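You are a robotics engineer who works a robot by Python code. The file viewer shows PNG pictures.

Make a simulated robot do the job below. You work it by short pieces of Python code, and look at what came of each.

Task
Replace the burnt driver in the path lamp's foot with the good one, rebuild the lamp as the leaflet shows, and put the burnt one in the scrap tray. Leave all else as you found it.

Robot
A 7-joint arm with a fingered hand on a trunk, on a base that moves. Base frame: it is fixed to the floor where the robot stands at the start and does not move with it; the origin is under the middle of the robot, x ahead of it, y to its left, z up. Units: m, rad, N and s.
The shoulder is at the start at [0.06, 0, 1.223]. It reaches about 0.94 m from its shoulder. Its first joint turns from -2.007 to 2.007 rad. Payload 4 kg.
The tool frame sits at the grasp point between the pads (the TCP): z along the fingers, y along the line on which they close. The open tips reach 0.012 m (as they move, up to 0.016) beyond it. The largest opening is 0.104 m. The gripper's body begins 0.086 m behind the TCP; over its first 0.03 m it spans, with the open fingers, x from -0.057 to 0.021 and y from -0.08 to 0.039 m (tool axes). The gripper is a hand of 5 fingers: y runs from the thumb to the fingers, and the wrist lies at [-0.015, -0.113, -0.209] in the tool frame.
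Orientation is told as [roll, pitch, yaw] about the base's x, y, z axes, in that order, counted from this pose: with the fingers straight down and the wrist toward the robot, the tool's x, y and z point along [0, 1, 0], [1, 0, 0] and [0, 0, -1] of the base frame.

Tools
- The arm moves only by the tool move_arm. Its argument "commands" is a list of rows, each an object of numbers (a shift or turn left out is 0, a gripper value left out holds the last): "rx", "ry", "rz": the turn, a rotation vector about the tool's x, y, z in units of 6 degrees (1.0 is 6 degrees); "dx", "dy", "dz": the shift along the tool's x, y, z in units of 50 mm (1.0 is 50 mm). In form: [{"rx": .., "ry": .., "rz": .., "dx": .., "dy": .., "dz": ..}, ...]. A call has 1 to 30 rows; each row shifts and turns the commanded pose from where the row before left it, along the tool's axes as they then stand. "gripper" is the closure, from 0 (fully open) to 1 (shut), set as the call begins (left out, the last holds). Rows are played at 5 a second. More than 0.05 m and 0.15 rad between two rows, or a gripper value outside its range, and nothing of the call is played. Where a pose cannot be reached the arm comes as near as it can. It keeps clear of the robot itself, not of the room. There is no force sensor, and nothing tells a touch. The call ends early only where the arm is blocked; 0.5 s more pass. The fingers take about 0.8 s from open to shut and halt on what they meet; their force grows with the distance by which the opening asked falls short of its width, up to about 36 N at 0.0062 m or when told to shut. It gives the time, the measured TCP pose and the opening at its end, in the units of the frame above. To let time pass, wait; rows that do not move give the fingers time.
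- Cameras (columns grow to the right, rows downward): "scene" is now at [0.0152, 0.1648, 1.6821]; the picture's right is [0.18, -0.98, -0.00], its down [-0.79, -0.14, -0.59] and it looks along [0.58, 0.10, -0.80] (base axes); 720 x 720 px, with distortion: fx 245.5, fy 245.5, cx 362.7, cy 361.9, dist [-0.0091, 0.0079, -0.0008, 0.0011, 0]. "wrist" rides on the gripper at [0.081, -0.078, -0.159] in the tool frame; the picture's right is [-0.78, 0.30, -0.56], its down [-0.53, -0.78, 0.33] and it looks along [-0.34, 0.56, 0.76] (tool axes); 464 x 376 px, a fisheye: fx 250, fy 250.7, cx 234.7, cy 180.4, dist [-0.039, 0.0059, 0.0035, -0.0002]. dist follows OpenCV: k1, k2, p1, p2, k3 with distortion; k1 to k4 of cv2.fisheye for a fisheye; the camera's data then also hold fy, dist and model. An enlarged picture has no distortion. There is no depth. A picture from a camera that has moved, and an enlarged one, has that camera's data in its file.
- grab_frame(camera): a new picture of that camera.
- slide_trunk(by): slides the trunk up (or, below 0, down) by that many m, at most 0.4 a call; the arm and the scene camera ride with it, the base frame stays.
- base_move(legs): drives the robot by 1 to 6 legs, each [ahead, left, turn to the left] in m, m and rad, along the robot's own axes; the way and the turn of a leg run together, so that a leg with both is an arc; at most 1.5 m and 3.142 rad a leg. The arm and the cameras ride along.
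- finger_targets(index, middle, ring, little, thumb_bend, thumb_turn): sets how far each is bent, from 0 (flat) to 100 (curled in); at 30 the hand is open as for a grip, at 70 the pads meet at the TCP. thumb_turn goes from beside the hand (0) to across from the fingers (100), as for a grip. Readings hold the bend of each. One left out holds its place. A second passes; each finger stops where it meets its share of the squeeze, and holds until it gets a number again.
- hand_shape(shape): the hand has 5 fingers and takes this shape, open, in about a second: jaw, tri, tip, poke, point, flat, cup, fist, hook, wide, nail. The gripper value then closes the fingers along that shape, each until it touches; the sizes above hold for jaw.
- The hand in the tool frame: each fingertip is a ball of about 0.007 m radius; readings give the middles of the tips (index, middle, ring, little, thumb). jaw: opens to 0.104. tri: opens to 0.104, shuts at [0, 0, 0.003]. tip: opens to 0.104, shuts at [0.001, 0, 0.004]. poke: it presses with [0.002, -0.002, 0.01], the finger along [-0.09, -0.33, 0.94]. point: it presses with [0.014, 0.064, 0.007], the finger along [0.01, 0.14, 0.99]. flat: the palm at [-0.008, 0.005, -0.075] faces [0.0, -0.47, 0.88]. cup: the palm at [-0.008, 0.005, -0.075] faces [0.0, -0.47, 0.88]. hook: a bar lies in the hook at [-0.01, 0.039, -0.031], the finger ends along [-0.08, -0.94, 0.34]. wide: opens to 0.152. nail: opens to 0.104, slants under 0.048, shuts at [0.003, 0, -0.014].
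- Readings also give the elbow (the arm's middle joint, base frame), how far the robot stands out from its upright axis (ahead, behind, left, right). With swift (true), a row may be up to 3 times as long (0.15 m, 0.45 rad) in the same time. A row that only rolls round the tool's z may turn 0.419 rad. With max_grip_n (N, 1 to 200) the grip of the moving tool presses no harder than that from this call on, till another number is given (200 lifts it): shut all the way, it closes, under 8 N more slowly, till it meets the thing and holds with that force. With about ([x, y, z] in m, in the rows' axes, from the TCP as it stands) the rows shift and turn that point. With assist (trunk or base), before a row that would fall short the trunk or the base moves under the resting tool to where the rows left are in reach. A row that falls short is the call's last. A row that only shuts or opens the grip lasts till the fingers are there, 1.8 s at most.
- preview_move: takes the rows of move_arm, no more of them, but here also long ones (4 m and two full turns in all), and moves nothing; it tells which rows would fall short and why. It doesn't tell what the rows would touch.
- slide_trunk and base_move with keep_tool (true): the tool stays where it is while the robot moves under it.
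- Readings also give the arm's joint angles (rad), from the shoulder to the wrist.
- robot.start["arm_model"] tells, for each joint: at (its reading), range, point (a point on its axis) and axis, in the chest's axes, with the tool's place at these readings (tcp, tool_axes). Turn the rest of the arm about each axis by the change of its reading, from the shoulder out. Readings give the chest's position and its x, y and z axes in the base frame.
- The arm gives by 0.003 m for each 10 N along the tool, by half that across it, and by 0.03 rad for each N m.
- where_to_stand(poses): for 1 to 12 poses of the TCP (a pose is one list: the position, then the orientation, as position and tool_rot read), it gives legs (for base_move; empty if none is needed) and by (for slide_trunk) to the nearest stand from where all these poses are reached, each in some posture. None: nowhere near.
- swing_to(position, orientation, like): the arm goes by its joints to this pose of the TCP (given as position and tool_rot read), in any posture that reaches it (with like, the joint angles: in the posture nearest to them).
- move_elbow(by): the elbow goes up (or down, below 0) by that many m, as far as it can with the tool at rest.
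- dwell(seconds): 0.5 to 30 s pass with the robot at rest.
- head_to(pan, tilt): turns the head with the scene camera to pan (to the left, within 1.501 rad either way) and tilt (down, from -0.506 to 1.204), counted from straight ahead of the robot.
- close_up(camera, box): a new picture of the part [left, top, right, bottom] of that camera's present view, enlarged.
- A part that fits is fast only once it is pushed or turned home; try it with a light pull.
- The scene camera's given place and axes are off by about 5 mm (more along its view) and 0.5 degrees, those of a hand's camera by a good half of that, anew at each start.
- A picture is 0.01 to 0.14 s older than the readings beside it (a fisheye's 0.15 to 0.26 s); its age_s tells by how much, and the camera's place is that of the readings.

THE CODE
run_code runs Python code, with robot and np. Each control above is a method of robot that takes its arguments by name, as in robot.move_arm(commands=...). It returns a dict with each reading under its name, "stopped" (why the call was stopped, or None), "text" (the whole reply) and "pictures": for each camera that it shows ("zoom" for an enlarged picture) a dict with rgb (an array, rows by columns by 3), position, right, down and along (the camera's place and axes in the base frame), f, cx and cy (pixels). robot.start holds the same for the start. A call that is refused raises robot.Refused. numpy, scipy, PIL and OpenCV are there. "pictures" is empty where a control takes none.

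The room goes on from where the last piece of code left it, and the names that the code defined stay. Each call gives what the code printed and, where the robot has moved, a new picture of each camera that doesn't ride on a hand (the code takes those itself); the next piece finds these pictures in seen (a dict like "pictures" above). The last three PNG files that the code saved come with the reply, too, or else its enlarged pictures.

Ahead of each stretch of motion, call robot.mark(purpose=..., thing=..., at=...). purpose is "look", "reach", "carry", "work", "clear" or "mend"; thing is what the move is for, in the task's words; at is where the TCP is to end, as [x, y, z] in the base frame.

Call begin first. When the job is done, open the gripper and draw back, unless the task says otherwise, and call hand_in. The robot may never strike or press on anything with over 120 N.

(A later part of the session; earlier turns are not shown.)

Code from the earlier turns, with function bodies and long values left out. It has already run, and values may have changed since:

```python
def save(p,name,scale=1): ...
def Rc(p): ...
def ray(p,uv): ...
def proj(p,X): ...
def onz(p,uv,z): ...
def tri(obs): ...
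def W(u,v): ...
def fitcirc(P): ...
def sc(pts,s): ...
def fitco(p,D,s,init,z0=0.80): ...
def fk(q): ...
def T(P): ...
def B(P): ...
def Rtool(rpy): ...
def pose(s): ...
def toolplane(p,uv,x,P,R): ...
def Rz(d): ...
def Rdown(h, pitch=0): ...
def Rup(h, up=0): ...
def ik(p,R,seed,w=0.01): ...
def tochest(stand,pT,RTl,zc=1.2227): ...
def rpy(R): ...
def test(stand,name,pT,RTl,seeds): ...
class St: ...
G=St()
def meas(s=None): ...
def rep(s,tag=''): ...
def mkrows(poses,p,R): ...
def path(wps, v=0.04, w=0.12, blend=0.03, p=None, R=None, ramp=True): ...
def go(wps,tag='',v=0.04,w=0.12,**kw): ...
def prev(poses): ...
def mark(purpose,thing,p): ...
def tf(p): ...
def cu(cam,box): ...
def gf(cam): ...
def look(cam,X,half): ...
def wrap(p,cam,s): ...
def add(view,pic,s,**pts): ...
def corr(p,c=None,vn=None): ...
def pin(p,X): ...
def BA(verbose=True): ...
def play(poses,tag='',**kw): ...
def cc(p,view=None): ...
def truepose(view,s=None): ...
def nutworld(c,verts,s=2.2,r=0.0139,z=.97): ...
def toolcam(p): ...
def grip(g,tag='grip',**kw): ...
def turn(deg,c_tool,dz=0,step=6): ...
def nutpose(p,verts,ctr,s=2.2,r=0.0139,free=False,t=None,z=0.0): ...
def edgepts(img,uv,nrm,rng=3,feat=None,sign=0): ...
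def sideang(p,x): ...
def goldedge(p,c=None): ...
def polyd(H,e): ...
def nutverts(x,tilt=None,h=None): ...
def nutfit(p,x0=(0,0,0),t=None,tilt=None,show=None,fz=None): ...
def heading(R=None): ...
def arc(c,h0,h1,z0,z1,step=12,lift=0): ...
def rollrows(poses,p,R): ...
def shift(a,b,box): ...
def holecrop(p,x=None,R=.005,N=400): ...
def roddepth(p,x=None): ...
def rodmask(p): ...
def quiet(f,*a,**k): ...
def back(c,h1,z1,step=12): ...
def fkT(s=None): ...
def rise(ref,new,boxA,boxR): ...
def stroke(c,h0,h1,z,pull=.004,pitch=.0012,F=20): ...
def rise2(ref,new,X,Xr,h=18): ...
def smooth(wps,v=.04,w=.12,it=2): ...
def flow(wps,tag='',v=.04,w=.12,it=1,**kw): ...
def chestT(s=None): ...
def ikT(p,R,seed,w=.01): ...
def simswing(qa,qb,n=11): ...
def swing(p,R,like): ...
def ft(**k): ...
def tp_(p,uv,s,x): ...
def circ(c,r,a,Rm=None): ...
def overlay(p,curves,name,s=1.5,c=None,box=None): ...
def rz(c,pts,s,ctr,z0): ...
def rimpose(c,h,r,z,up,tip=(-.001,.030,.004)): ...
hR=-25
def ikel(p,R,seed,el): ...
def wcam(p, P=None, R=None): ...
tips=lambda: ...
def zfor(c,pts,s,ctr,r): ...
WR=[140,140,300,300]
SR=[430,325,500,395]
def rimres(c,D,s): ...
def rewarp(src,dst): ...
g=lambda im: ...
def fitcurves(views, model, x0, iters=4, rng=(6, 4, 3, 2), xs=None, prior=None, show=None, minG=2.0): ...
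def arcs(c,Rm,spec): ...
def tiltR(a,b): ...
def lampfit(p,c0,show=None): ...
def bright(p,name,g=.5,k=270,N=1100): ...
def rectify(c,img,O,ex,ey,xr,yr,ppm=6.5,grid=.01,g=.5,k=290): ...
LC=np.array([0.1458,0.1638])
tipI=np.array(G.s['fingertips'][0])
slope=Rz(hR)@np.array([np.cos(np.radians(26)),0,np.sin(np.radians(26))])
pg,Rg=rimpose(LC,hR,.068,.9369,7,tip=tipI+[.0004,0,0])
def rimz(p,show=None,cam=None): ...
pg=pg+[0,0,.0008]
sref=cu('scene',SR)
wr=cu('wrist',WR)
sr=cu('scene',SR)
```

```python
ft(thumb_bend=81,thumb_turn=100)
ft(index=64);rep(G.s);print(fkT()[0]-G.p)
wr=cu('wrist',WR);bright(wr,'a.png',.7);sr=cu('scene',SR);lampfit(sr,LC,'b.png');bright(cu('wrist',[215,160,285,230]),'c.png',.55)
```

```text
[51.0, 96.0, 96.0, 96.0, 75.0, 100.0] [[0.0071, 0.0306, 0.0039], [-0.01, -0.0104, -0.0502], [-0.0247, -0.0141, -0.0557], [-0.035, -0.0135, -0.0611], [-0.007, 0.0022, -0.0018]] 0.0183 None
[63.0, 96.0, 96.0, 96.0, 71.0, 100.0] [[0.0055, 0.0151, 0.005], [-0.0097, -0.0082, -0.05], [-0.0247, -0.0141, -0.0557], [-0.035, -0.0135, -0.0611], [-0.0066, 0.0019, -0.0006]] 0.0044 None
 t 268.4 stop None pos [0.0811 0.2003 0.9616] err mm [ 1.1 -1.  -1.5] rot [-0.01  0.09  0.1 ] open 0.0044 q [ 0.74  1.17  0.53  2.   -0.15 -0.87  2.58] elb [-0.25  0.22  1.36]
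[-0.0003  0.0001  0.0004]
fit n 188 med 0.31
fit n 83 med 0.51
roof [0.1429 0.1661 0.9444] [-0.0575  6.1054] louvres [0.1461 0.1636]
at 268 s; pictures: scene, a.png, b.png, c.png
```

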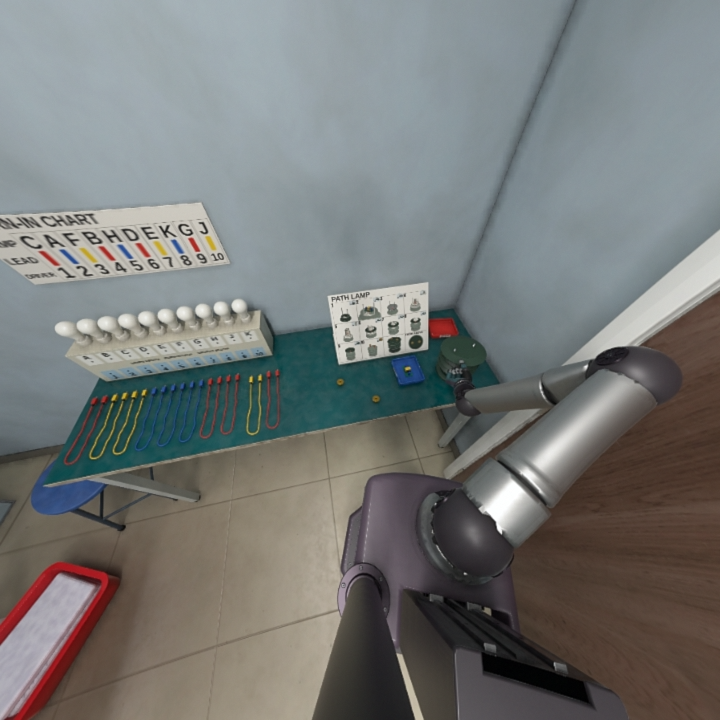

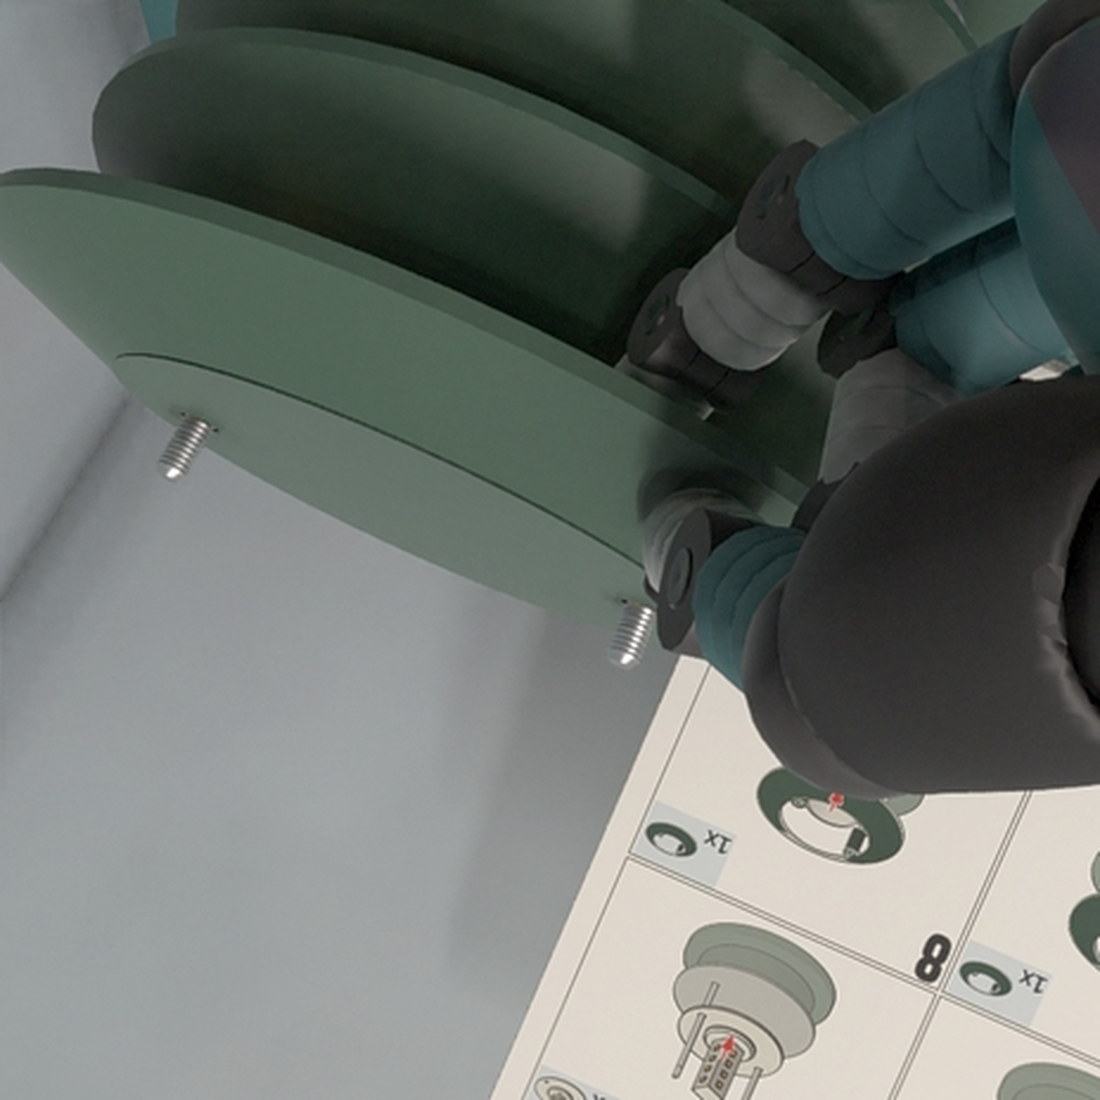

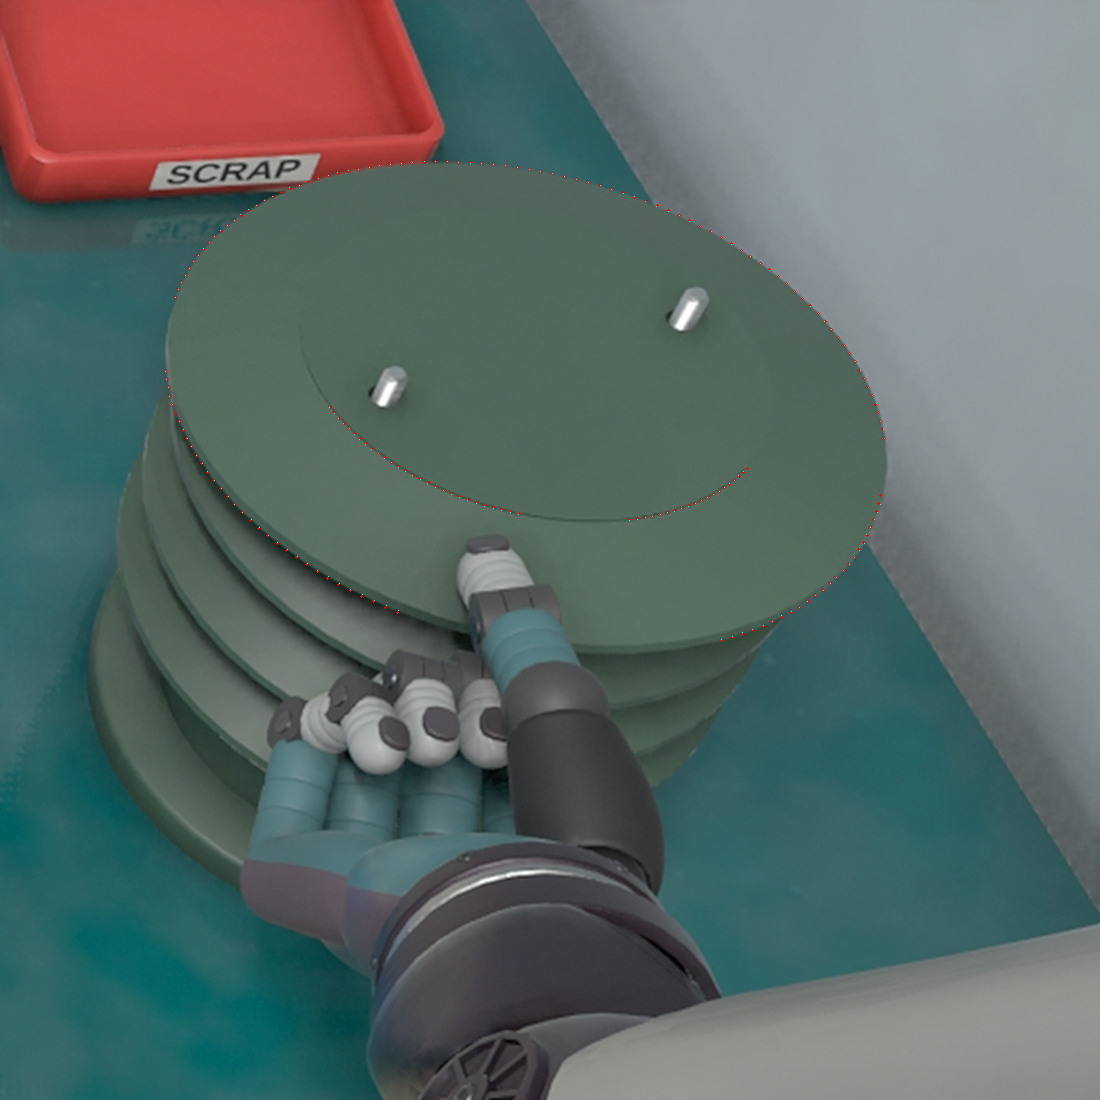

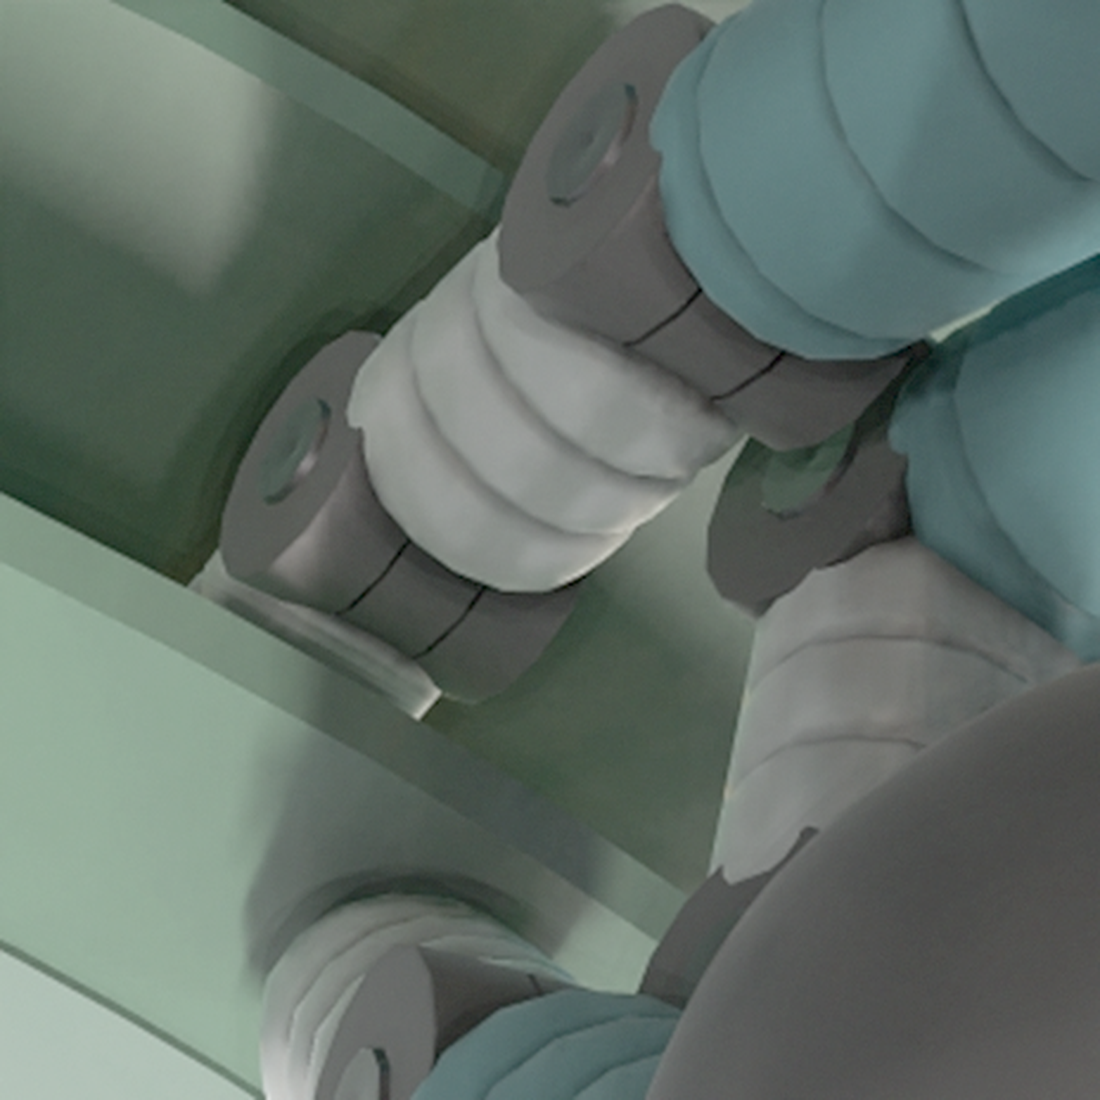

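```python
ft(index=53)
ft(thumb_bend=82,thumb_turn=91)
sr=cu('scene',SR);lampfit(sr,LC,'b.png');bright(cu('wrist',[205,150,295,240]),'c.png',.55)
```

```text
[54.0, 96.0, 96.0, 96.0, 73.0, 100.0] [[0.006, 0.0281, 0.0039], [-0.0096, -0.0092, -0.0515], [-0.0245, -0.0138, -0.0561], [-0.035, -0.0135, -0.0611], [-0.0066, 0.001, 0.0001]] 0.0156 None
[53.0, 96.0, 96.0, 96.0, 81.0, 96.0] [[0.0056, 0.0275, 0.0059], [-0.0096, -0.0092, -0.0515], [-0.0245, -0.0138, -0.0561], [-0.035, -0.0135, -0.0611], [0.0126, 0.0121, -0.007]] 0.0056 None
fit n 183 med 0.33
fit n 84 med 0.65
roof [0.1431 0.1661 0.9431] [-0.2644 -0.9124] louvres [0.1463 0.1635]
at 271 s; pictures: scene, b.png, c.png
```

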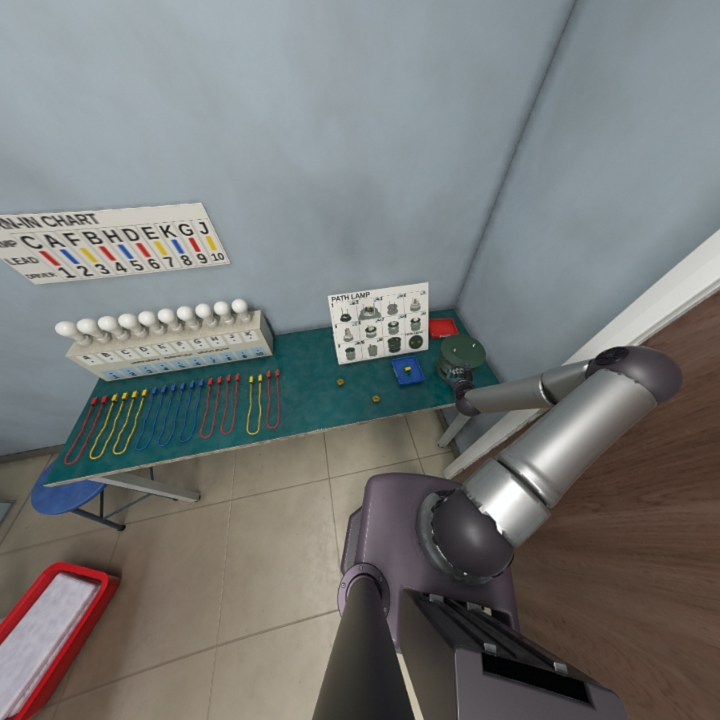

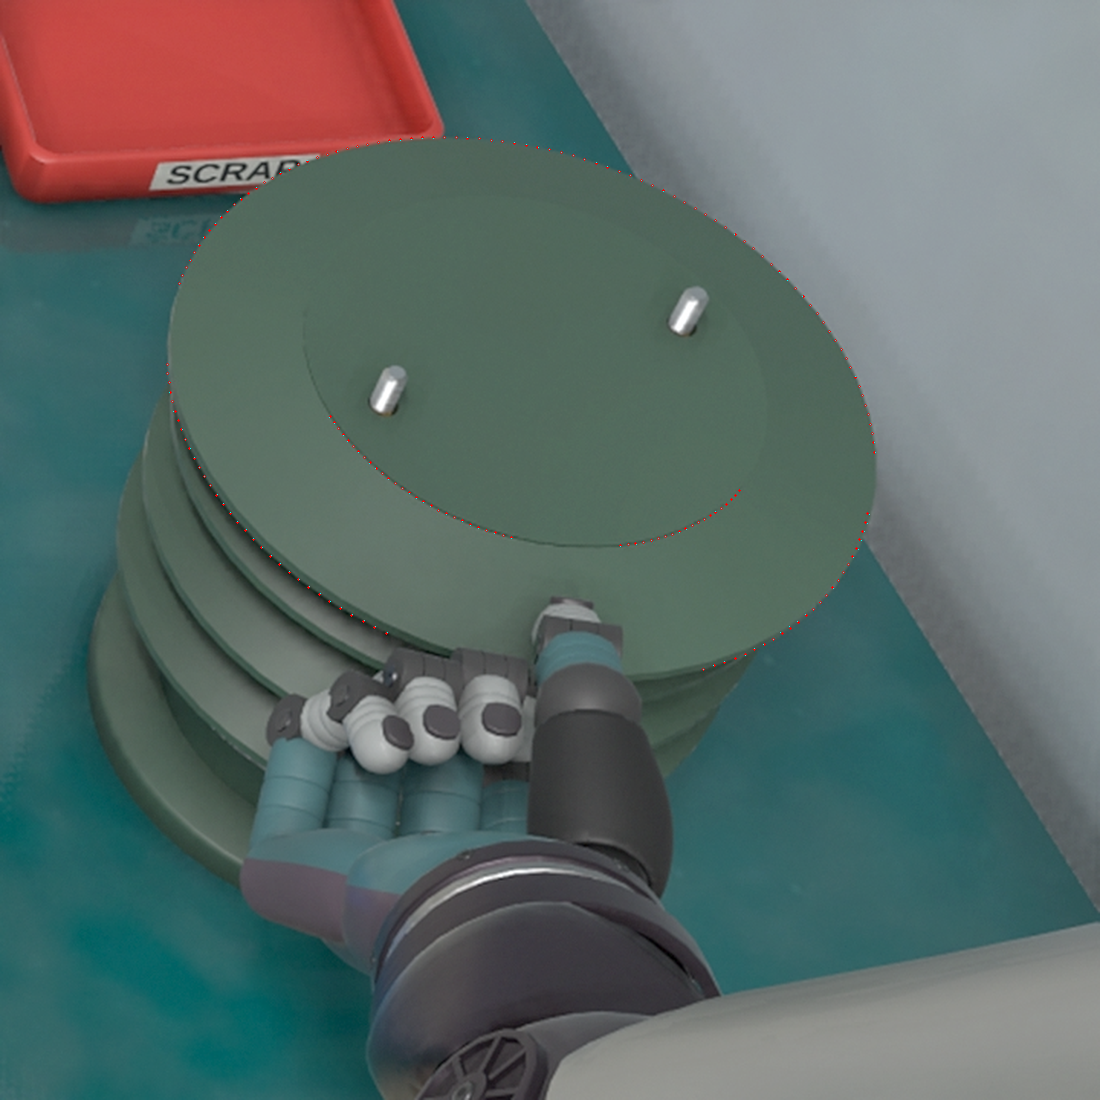

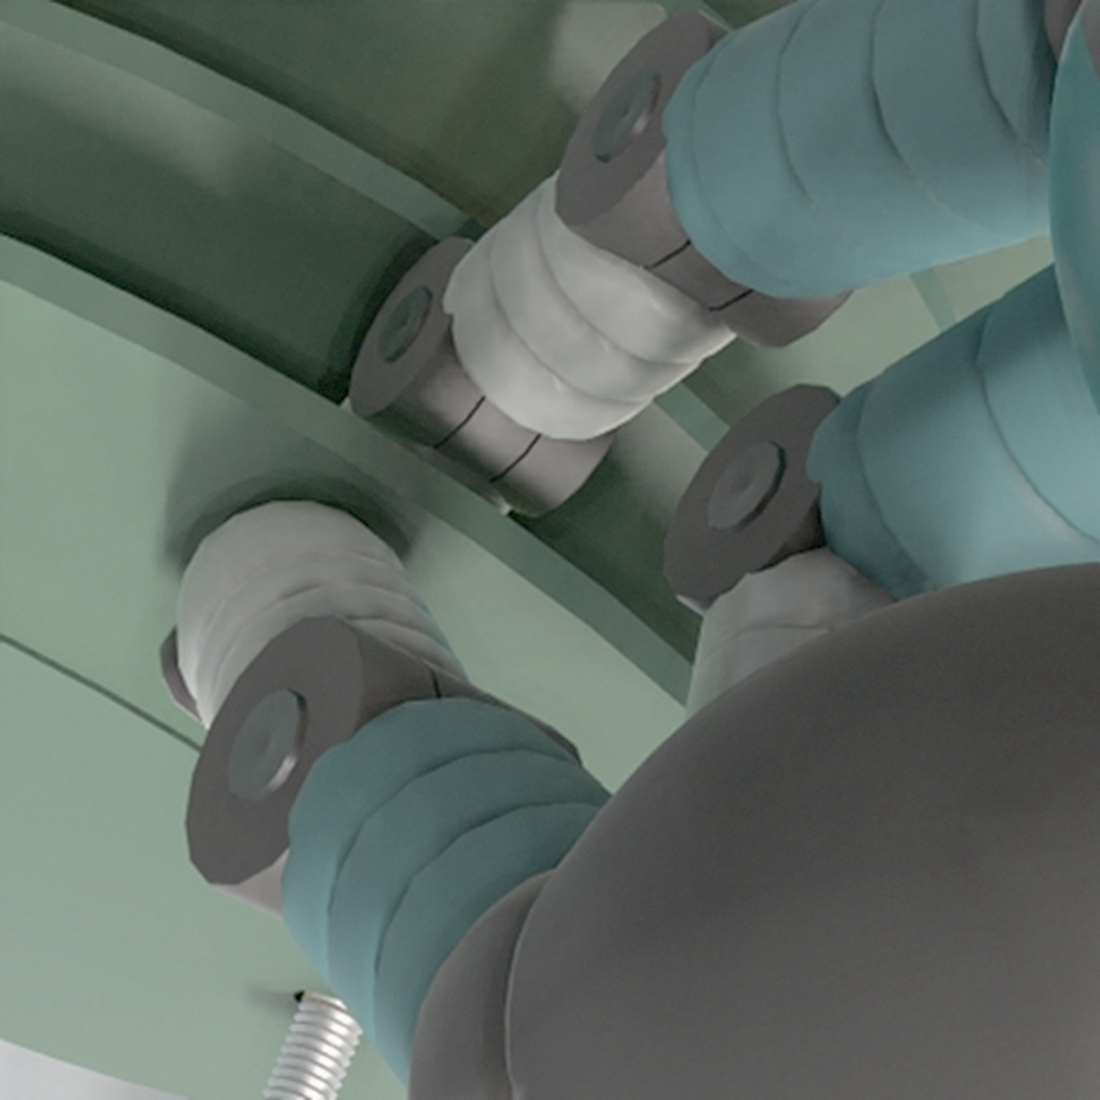

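```python
print(G.s['text'])
p=cu('scene',SR); save(p,'a.png',1)
print(lampfit(p,LC))
w=gf('wrist'); save(w,'b.png',2)
w2=cu('wrist',WR); save(w2,'c.png',1)
import inspect
```

```text
time_s: 270.6
position: [0.6865, -0.0454, 0.9622]
tool_rot: [3.122, 1.449, 0.318]
opening: 0.0056
shape: fingers
bend: [53.0, 96.0, 96.0, 96.0, 81.0, 96.0]
fingertips: [[0.0056, 0.0275, 0.0059], [-0.0096, -0.0092, -0.0515], [-0.0245, -0.0138, -0.0561], [-0.035, -0.0135, -0.0611], [0.0126, 0.0121, -0.007]]
joint angles: [0.744, 1.166, 0.531, 2.004, -0.145, -0.873, 2.583]
elbow: [0.4412, -0.2663, 1.363]
trunk travel left (down, up): [-0.803, 0.187]
robot x, y, heading: [0.0839, -0.1727, 0.392]
stands out: [0.625, 0.276, 0.276, 0.299]
chest position: [0.0867, -0.1757, 1.2229]
chest axes: [[0.9247, 0.3806, -0.0015], [-0.3806, 0.9247, 0.0002], [0.0014, 0.0004, 1.0]]
head pan, tilt: [0.176, 0.935]
fit n 186 med 0.31
fit n 86 med 0.63
roof [0.1431 0.1661 0.9431] [-0.2623 -0.9054] louvres [0.1463 0.1636]
(array([ 0.1431,  0.1661,  0.9431, -0.0046, -0.0158]), array([0.1463, 0.1636]))
at 271 s; pictures: a.png, b.png, c.png
```

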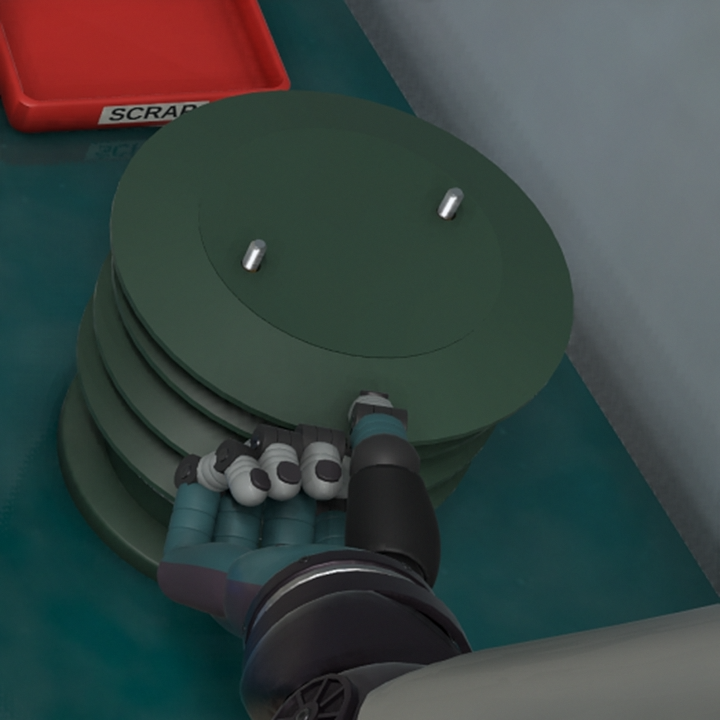

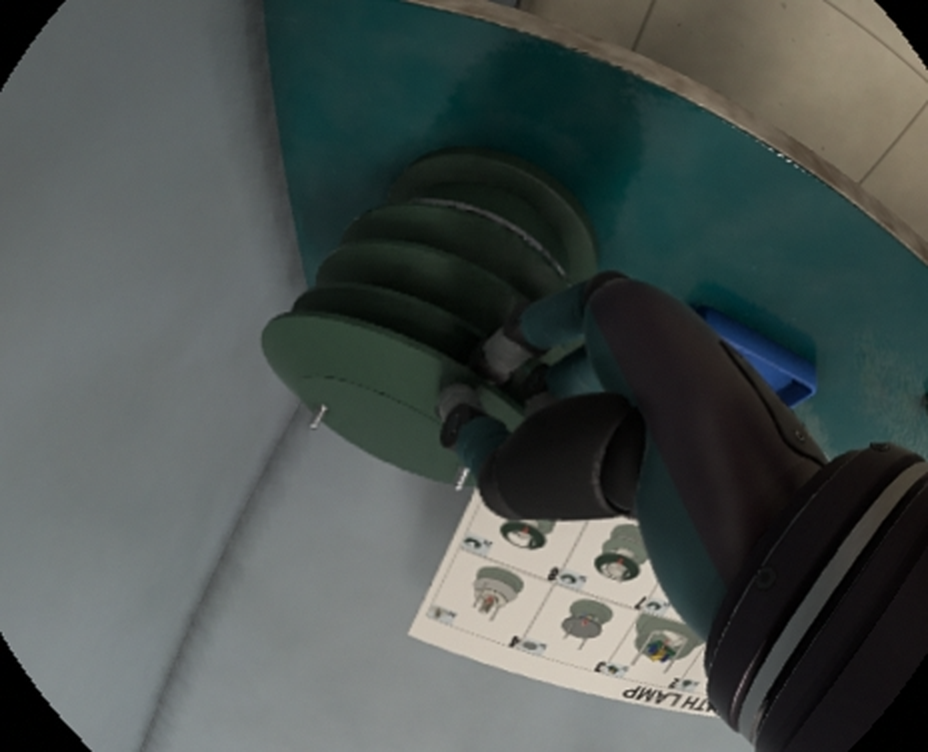

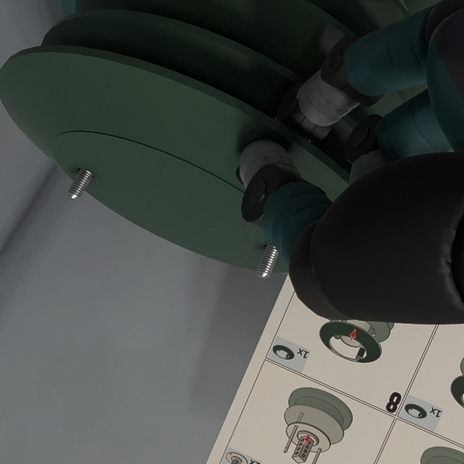

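```python
mark('reach','roof',G.p)
ft(thumb_bend=82,thumb_turn=95)
p=cu('scene',SR); save(p,'a.png',1)
print(lampfit(p,LC))
w2=cu('wrist',[170,150,280,260]); save(w2,'c.png',2)
```

```text
[53.0, 96.0, 96.0, 96.0, 81.0, 99.0] [[0.0056, 0.0275, 0.0059], [-0.0096, -0.0092, -0.0515], [-0.0245, -0.0138, -0.0561], [-0.035, -0.0135, -0.0611], [0.0101, 0.0126, -0.0073]] 0.0047 None
fit n 171 med 0.32
fit n 84 med 0.59
roof [0.1431 0.166  0.9431] [-0.2085 -1.4179] louvres [0.1463 0.1634]
(array([ 0.1431,  0.166 ,  0.9431, -0.0036, -0.0247]), array([0.1463, 0.1634]))
at 272 s; pictures: scene, a.png, c.png
```

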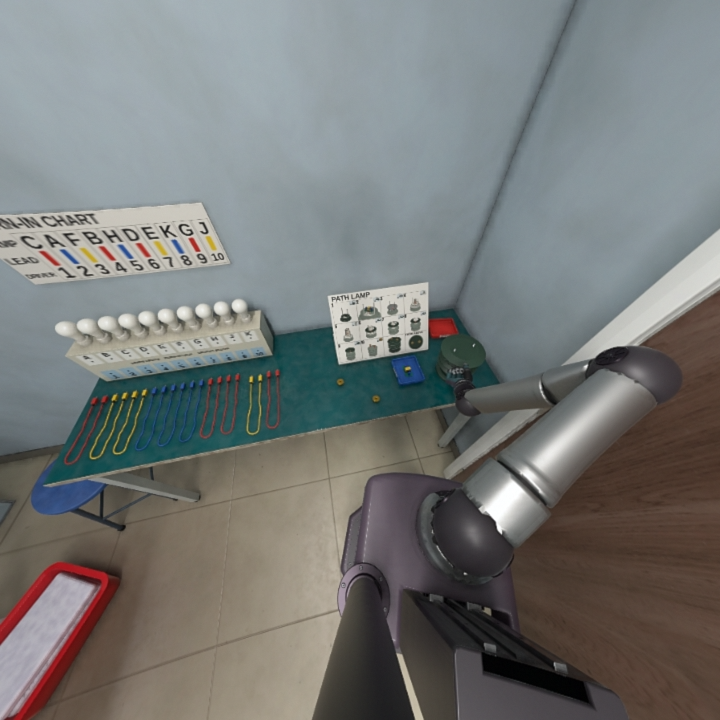

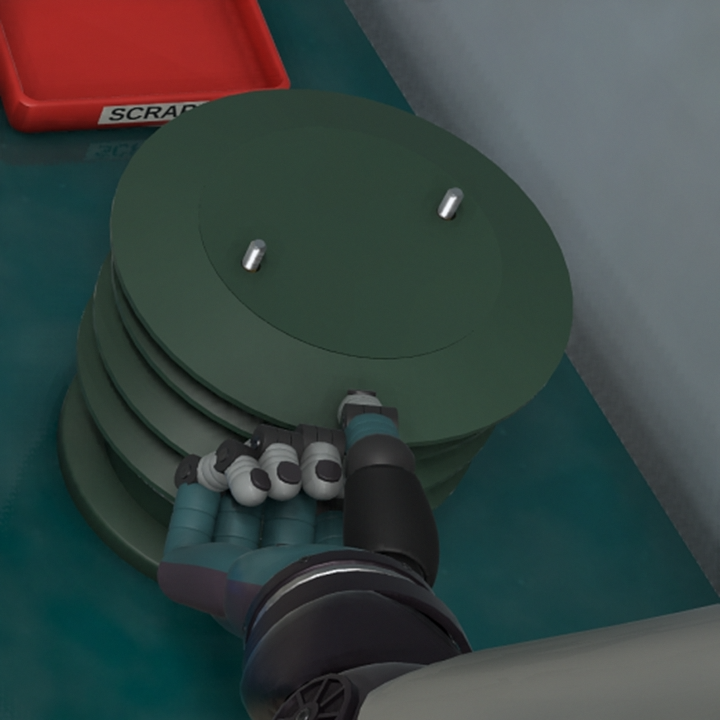

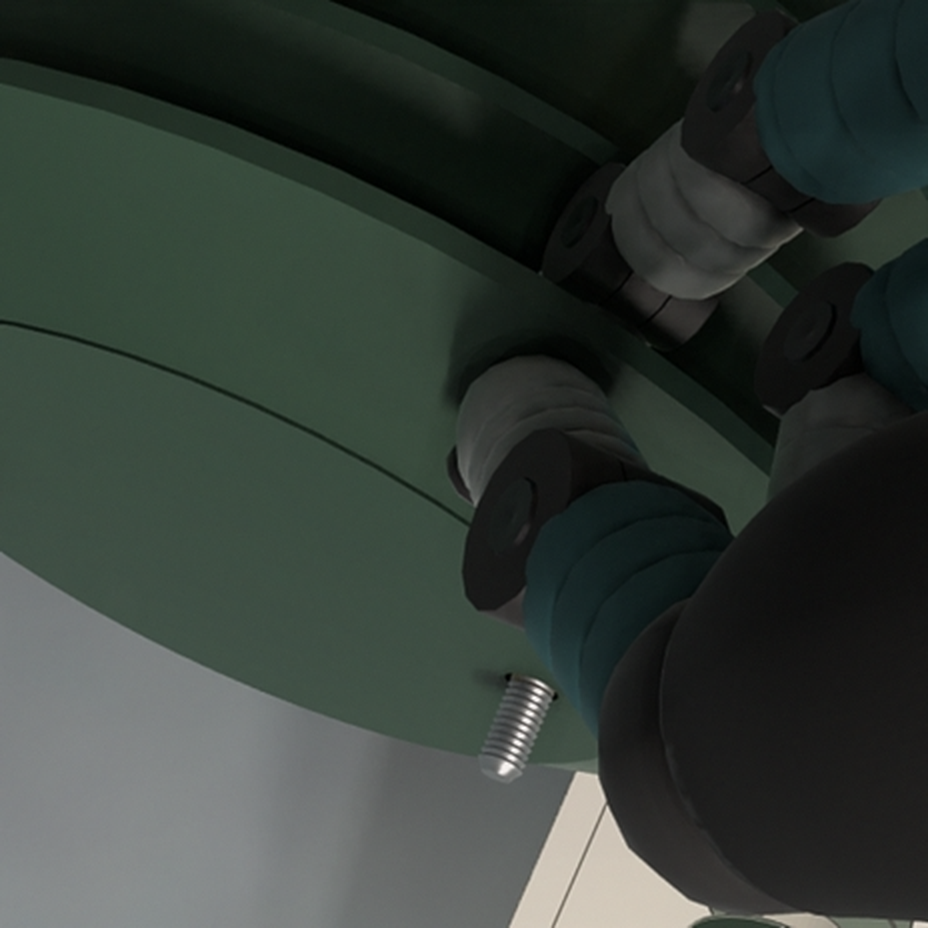

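```python
ft(thumb_bend=82,thumb_turn=99,index=56)
p=cu('scene',SR); save(p,'a.png',1)
print(lampfit(p,LC))
w2=cu('wrist',[170,150,280,260]); save(w2,'c.png',2)
```

```text
[57.0, 96.0, 96.0, 96.0, 76.0, 100.0] [[0.006, 0.0237, 0.004], [-0.0096, -0.0092, -0.0515], [-0.0245, -0.0138, -0.0561], [-0.035, -0.0135, -0.0611], [0.0034, 0.0108, -0.0045]] 0.0005 None
fit n 182 med 0.3
fit n 86 med 0.54
roof [0.1434 0.1661 0.9433] [-0.4055  1.0236] louvres [0.1465 0.1633]
(array([ 0.1434,  0.1661,  0.9433, -0.0071,  0.0179]), array([0.1465, 0.1633]))
at 273 s; pictures: scene, a.png, c.png
```

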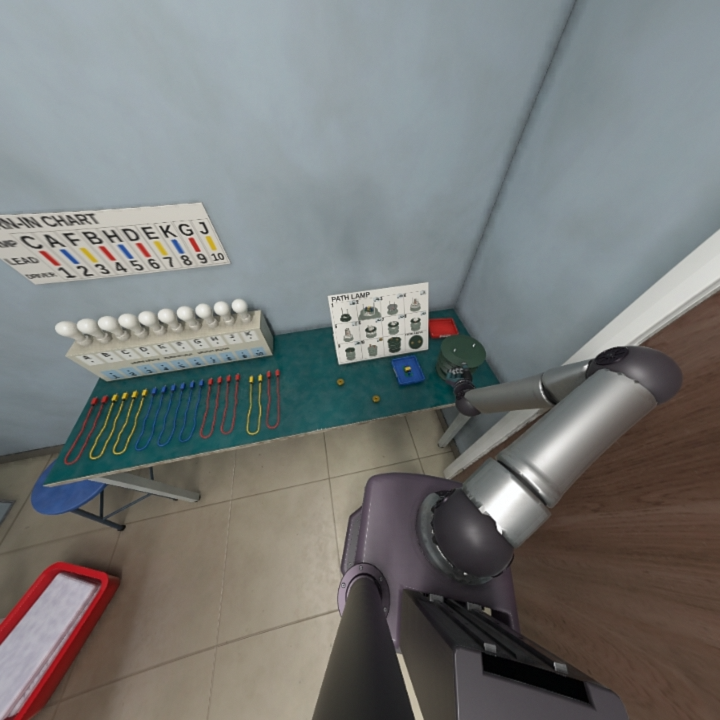

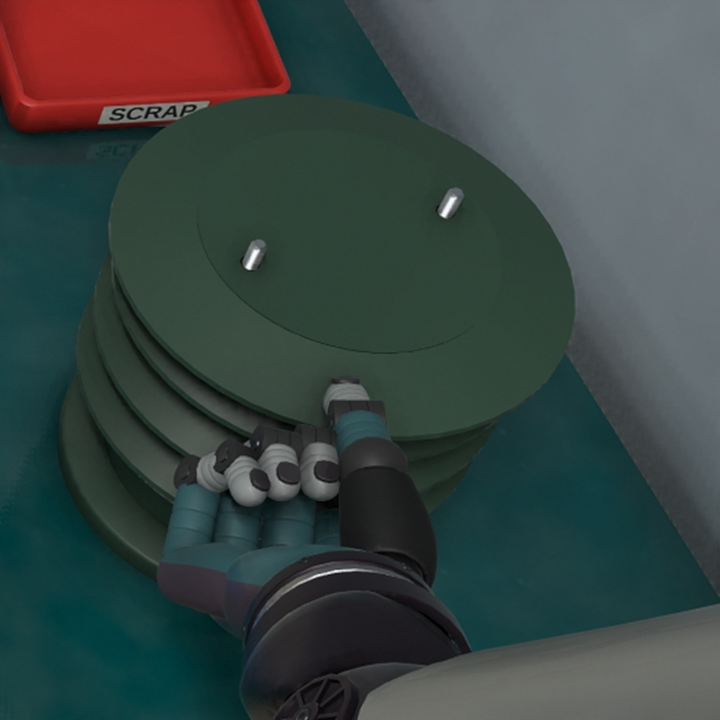

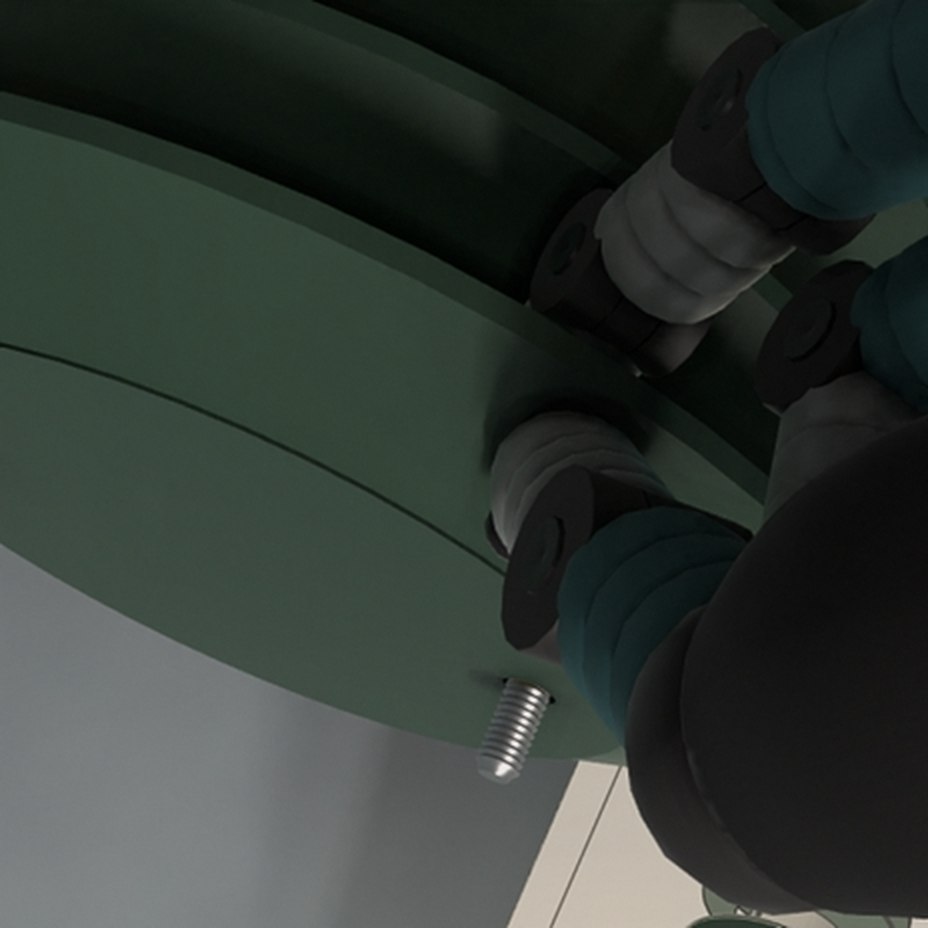

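```python
mark('carry','roof',G.p+[0,0,.045])
go([(G.p+[0,0,.007],None)],'lift',v=0.004)
print(G.s['bend'],G.s['fingertips'])
p=cu('scene',SR); save(p,'a.png',1)
print(lampfit(p,LC))
w2=cu('wrist',WR); save(w2,'c.png',2)
```

```text
lift t 273.4 stop None pos [0.0818 0.2022 0.9693] err mm [ 1.7  0.9 -0.8] rot [-0.1   0.14 -0.08] open 0.0009 q [ 0.74  1.15  0.54  2.01 -0.13 -0.87  2.58] elb [-0.25  0.22  1.37]
[57.0, 96.0, 96.0, 96.0, 76.0, 100.0] [[0.006, 0.0237, 0.004], [-0.0096, -0.0092, -0.0515], [-0.0245, -0.0138, -0.0561], [-0.035, -0.0135, -0.0611], [0.0034, 0.0108, -0.0045]]
fit n 189 med 0.27
fit n 82 med 0.54
roof [0.143  0.1662 0.944 ] [-0.3915  5.4874] louvres [0.1461 0.1636]
(array([ 0.143 ,  0.1662,  0.944 , -0.0068,  0.0958]), array([0.1461, 0.1636]))
at 273 s; pictures: scene, a.png, c.png
```

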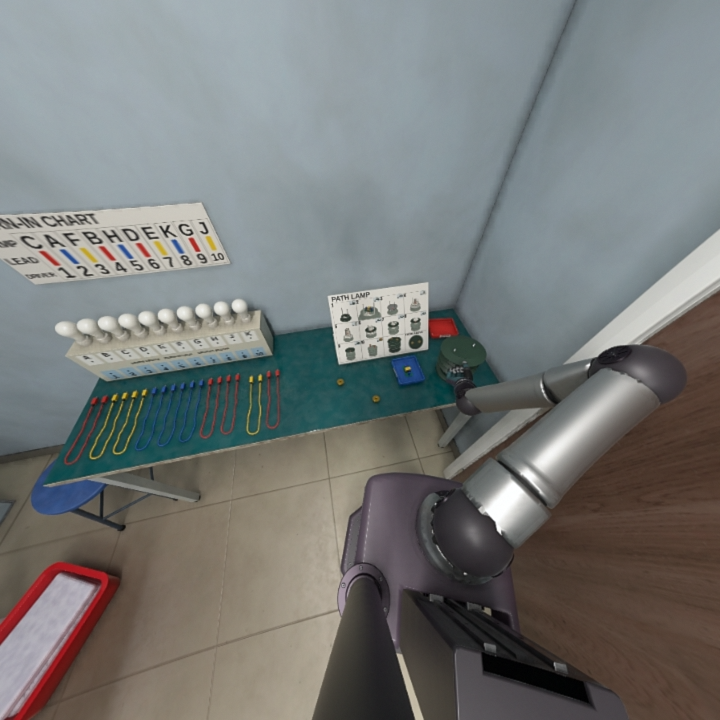

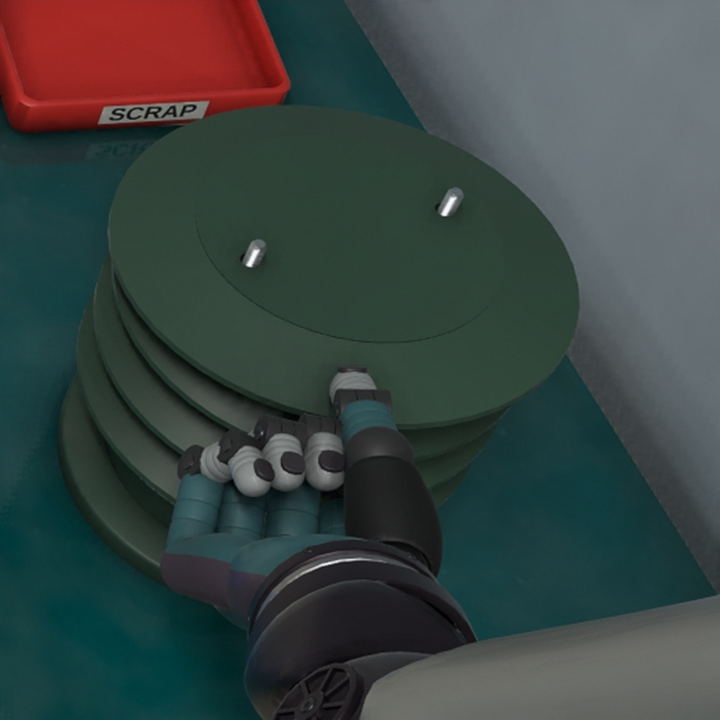

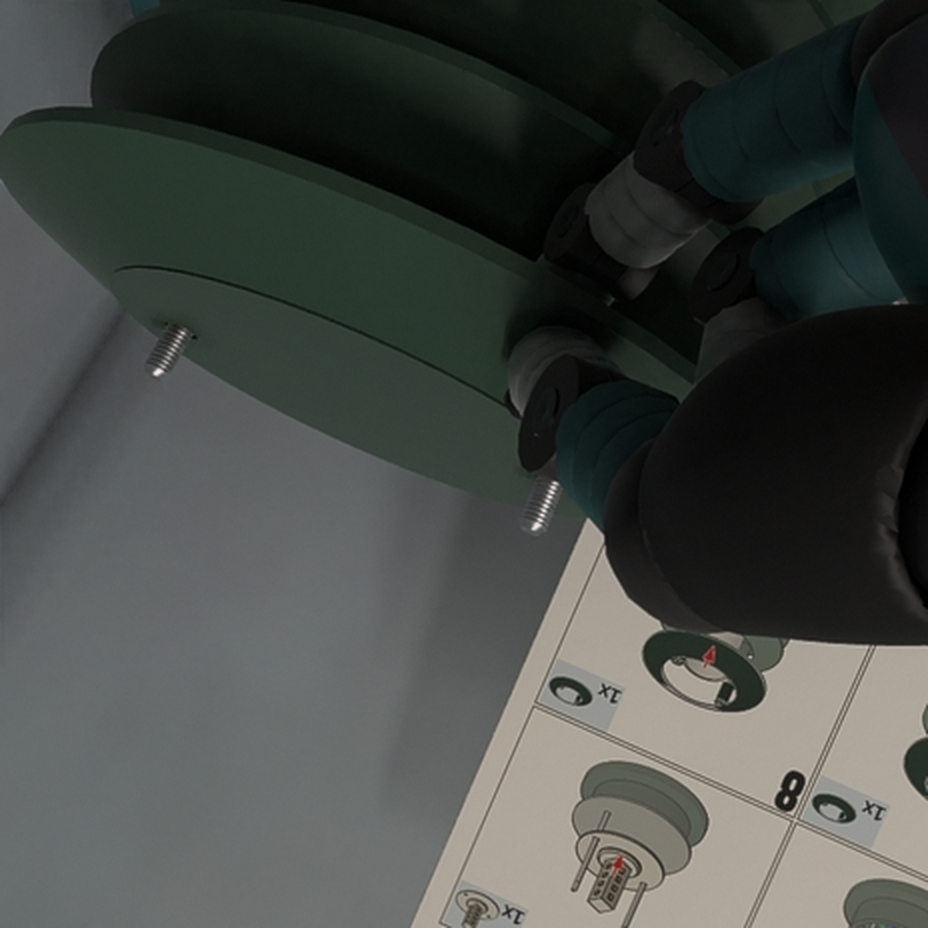

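```python
ft(index=51)
print(lampfit(cu('scene',SR),LC))
ft(thumb_bend=85,thumb_turn=98)
p=cu('scene',SR); save(p,'a.png',1)
print(lampfit(p,LC))
w2=cu('wrist',WR); save(w2,'c.png',2)
```

```text
[50.0, 96.0, 96.0, 96.0, 75.0, 100.0] [[0.0064, 0.0331, 0.0044], [-0.0096, -0.0092, -0.0515], [-0.0245, -0.0138, -0.0561], [-0.035, -0.0135, -0.0611], [0.0051, 0.0095, -0.0034]] 0.0092 None
fit n 181 med 0.3
fit n 78 med 0.59
roof [0.1428 0.1663 0.9432] [-0.2753 -0.3706] louvres [0.1462 0.1635]
(array([ 0.1428,  0.1663,  0.9432, -0.0048, -0.0065]), array([0.1462, 0.1635]))
[50.0, 96.0, 96.0, 96.0, 84.0, 100.0] [[0.0063, 0.0321, 0.0036], [-0.0096, -0.0092, -0.0515], [-0.0245, -0.0138, -0.0561], [-0.035, -0.0135, -0.0611], [0.0081, 0.0201, -0.0144]] 0.0068 None
fit n 182 med 0.3
fit n 83 med 0.55
roof [0.1428 0.1664 0.9432] [-0.2888 -0.2696] louvres [0.1461 0.1636]
(array([ 0.1428,  0.1664,  0.9432, -0.005 , -0.0047]), array([0.1461, 0.1636]))
at 276 s; pictures: scene, a.png, c.png
```

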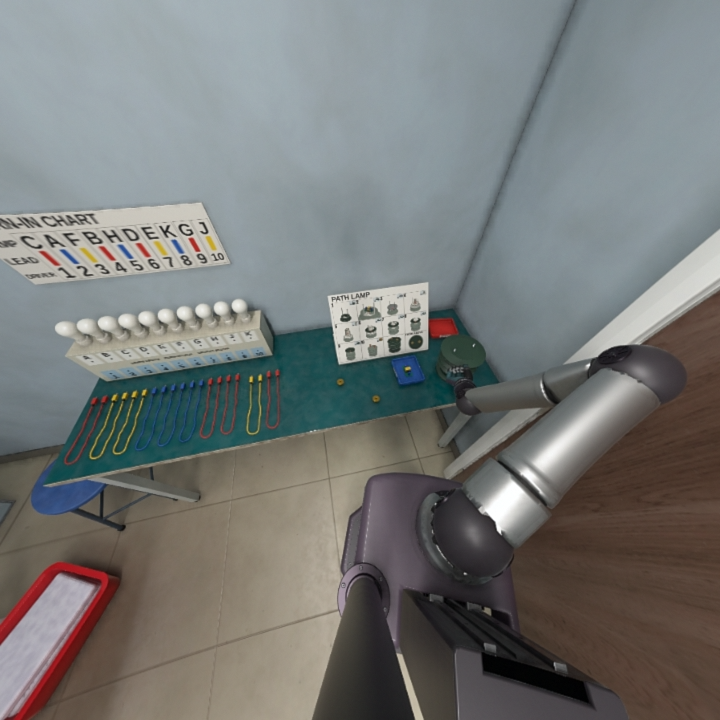

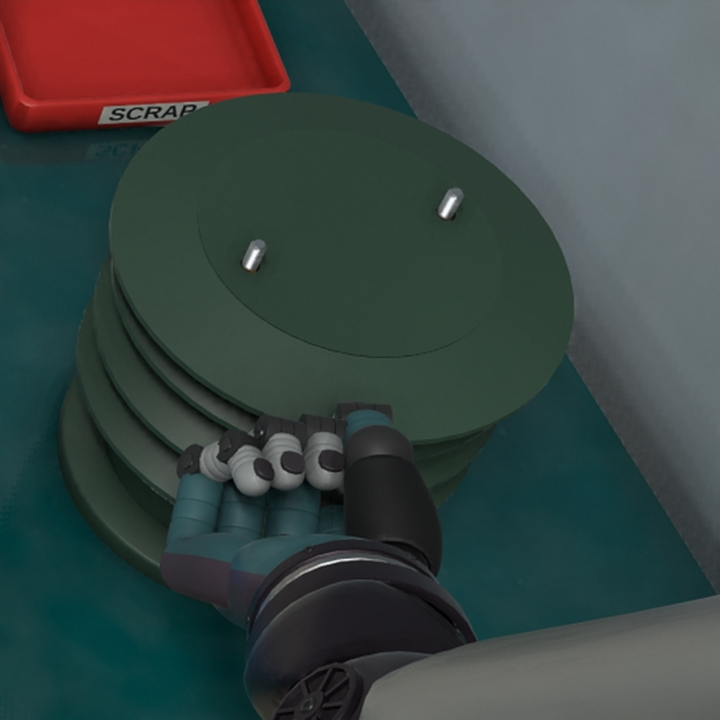

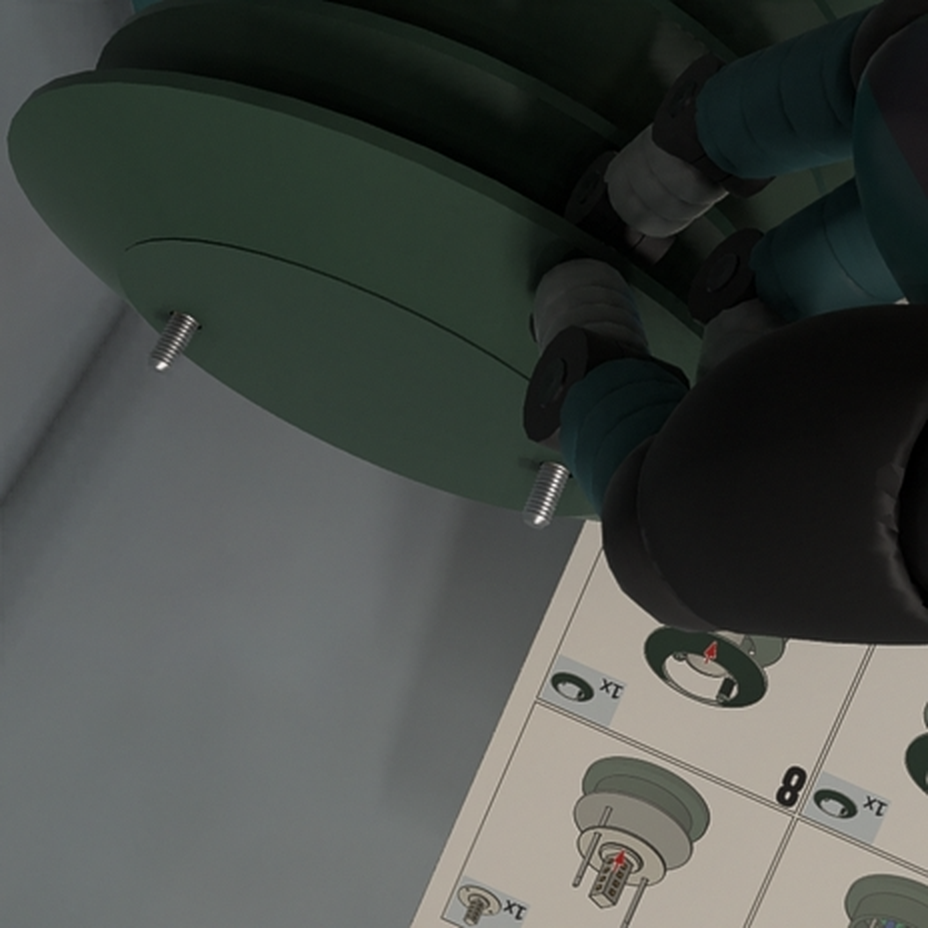

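```python
ft(index=54)
p=cu('scene',SR); save(p,'a.png',1)
print(lampfit(p,LC))
w2=cu('wrist',WR); save(w2,'c.png',2)
```

```text
[46.0, 96.0, 96.0, 96.0, 85.0, 97.0] [[0.0092, 0.0378, 0.0038], [-0.0096, -0.0092, -0.0515], [-0.0245, -0.0138, -0.0561], [-0.0341, -0.0136, -0.0612], [0.0107, 0.0285, -0.0148]] 0.0068 None
fit n 172 med 0.3
fit n 72 med 0.91
roof [0.144  0.1659 0.9437] [ 0.0344 -5.9884] louvres [0.1462 0.1635]
(array([ 0.144 ,  0.1659,  0.9437,  0.0006, -0.1045]), array([0.1462, 0.1635]))
at 277 s; pictures: scene, a.png, c.png
```

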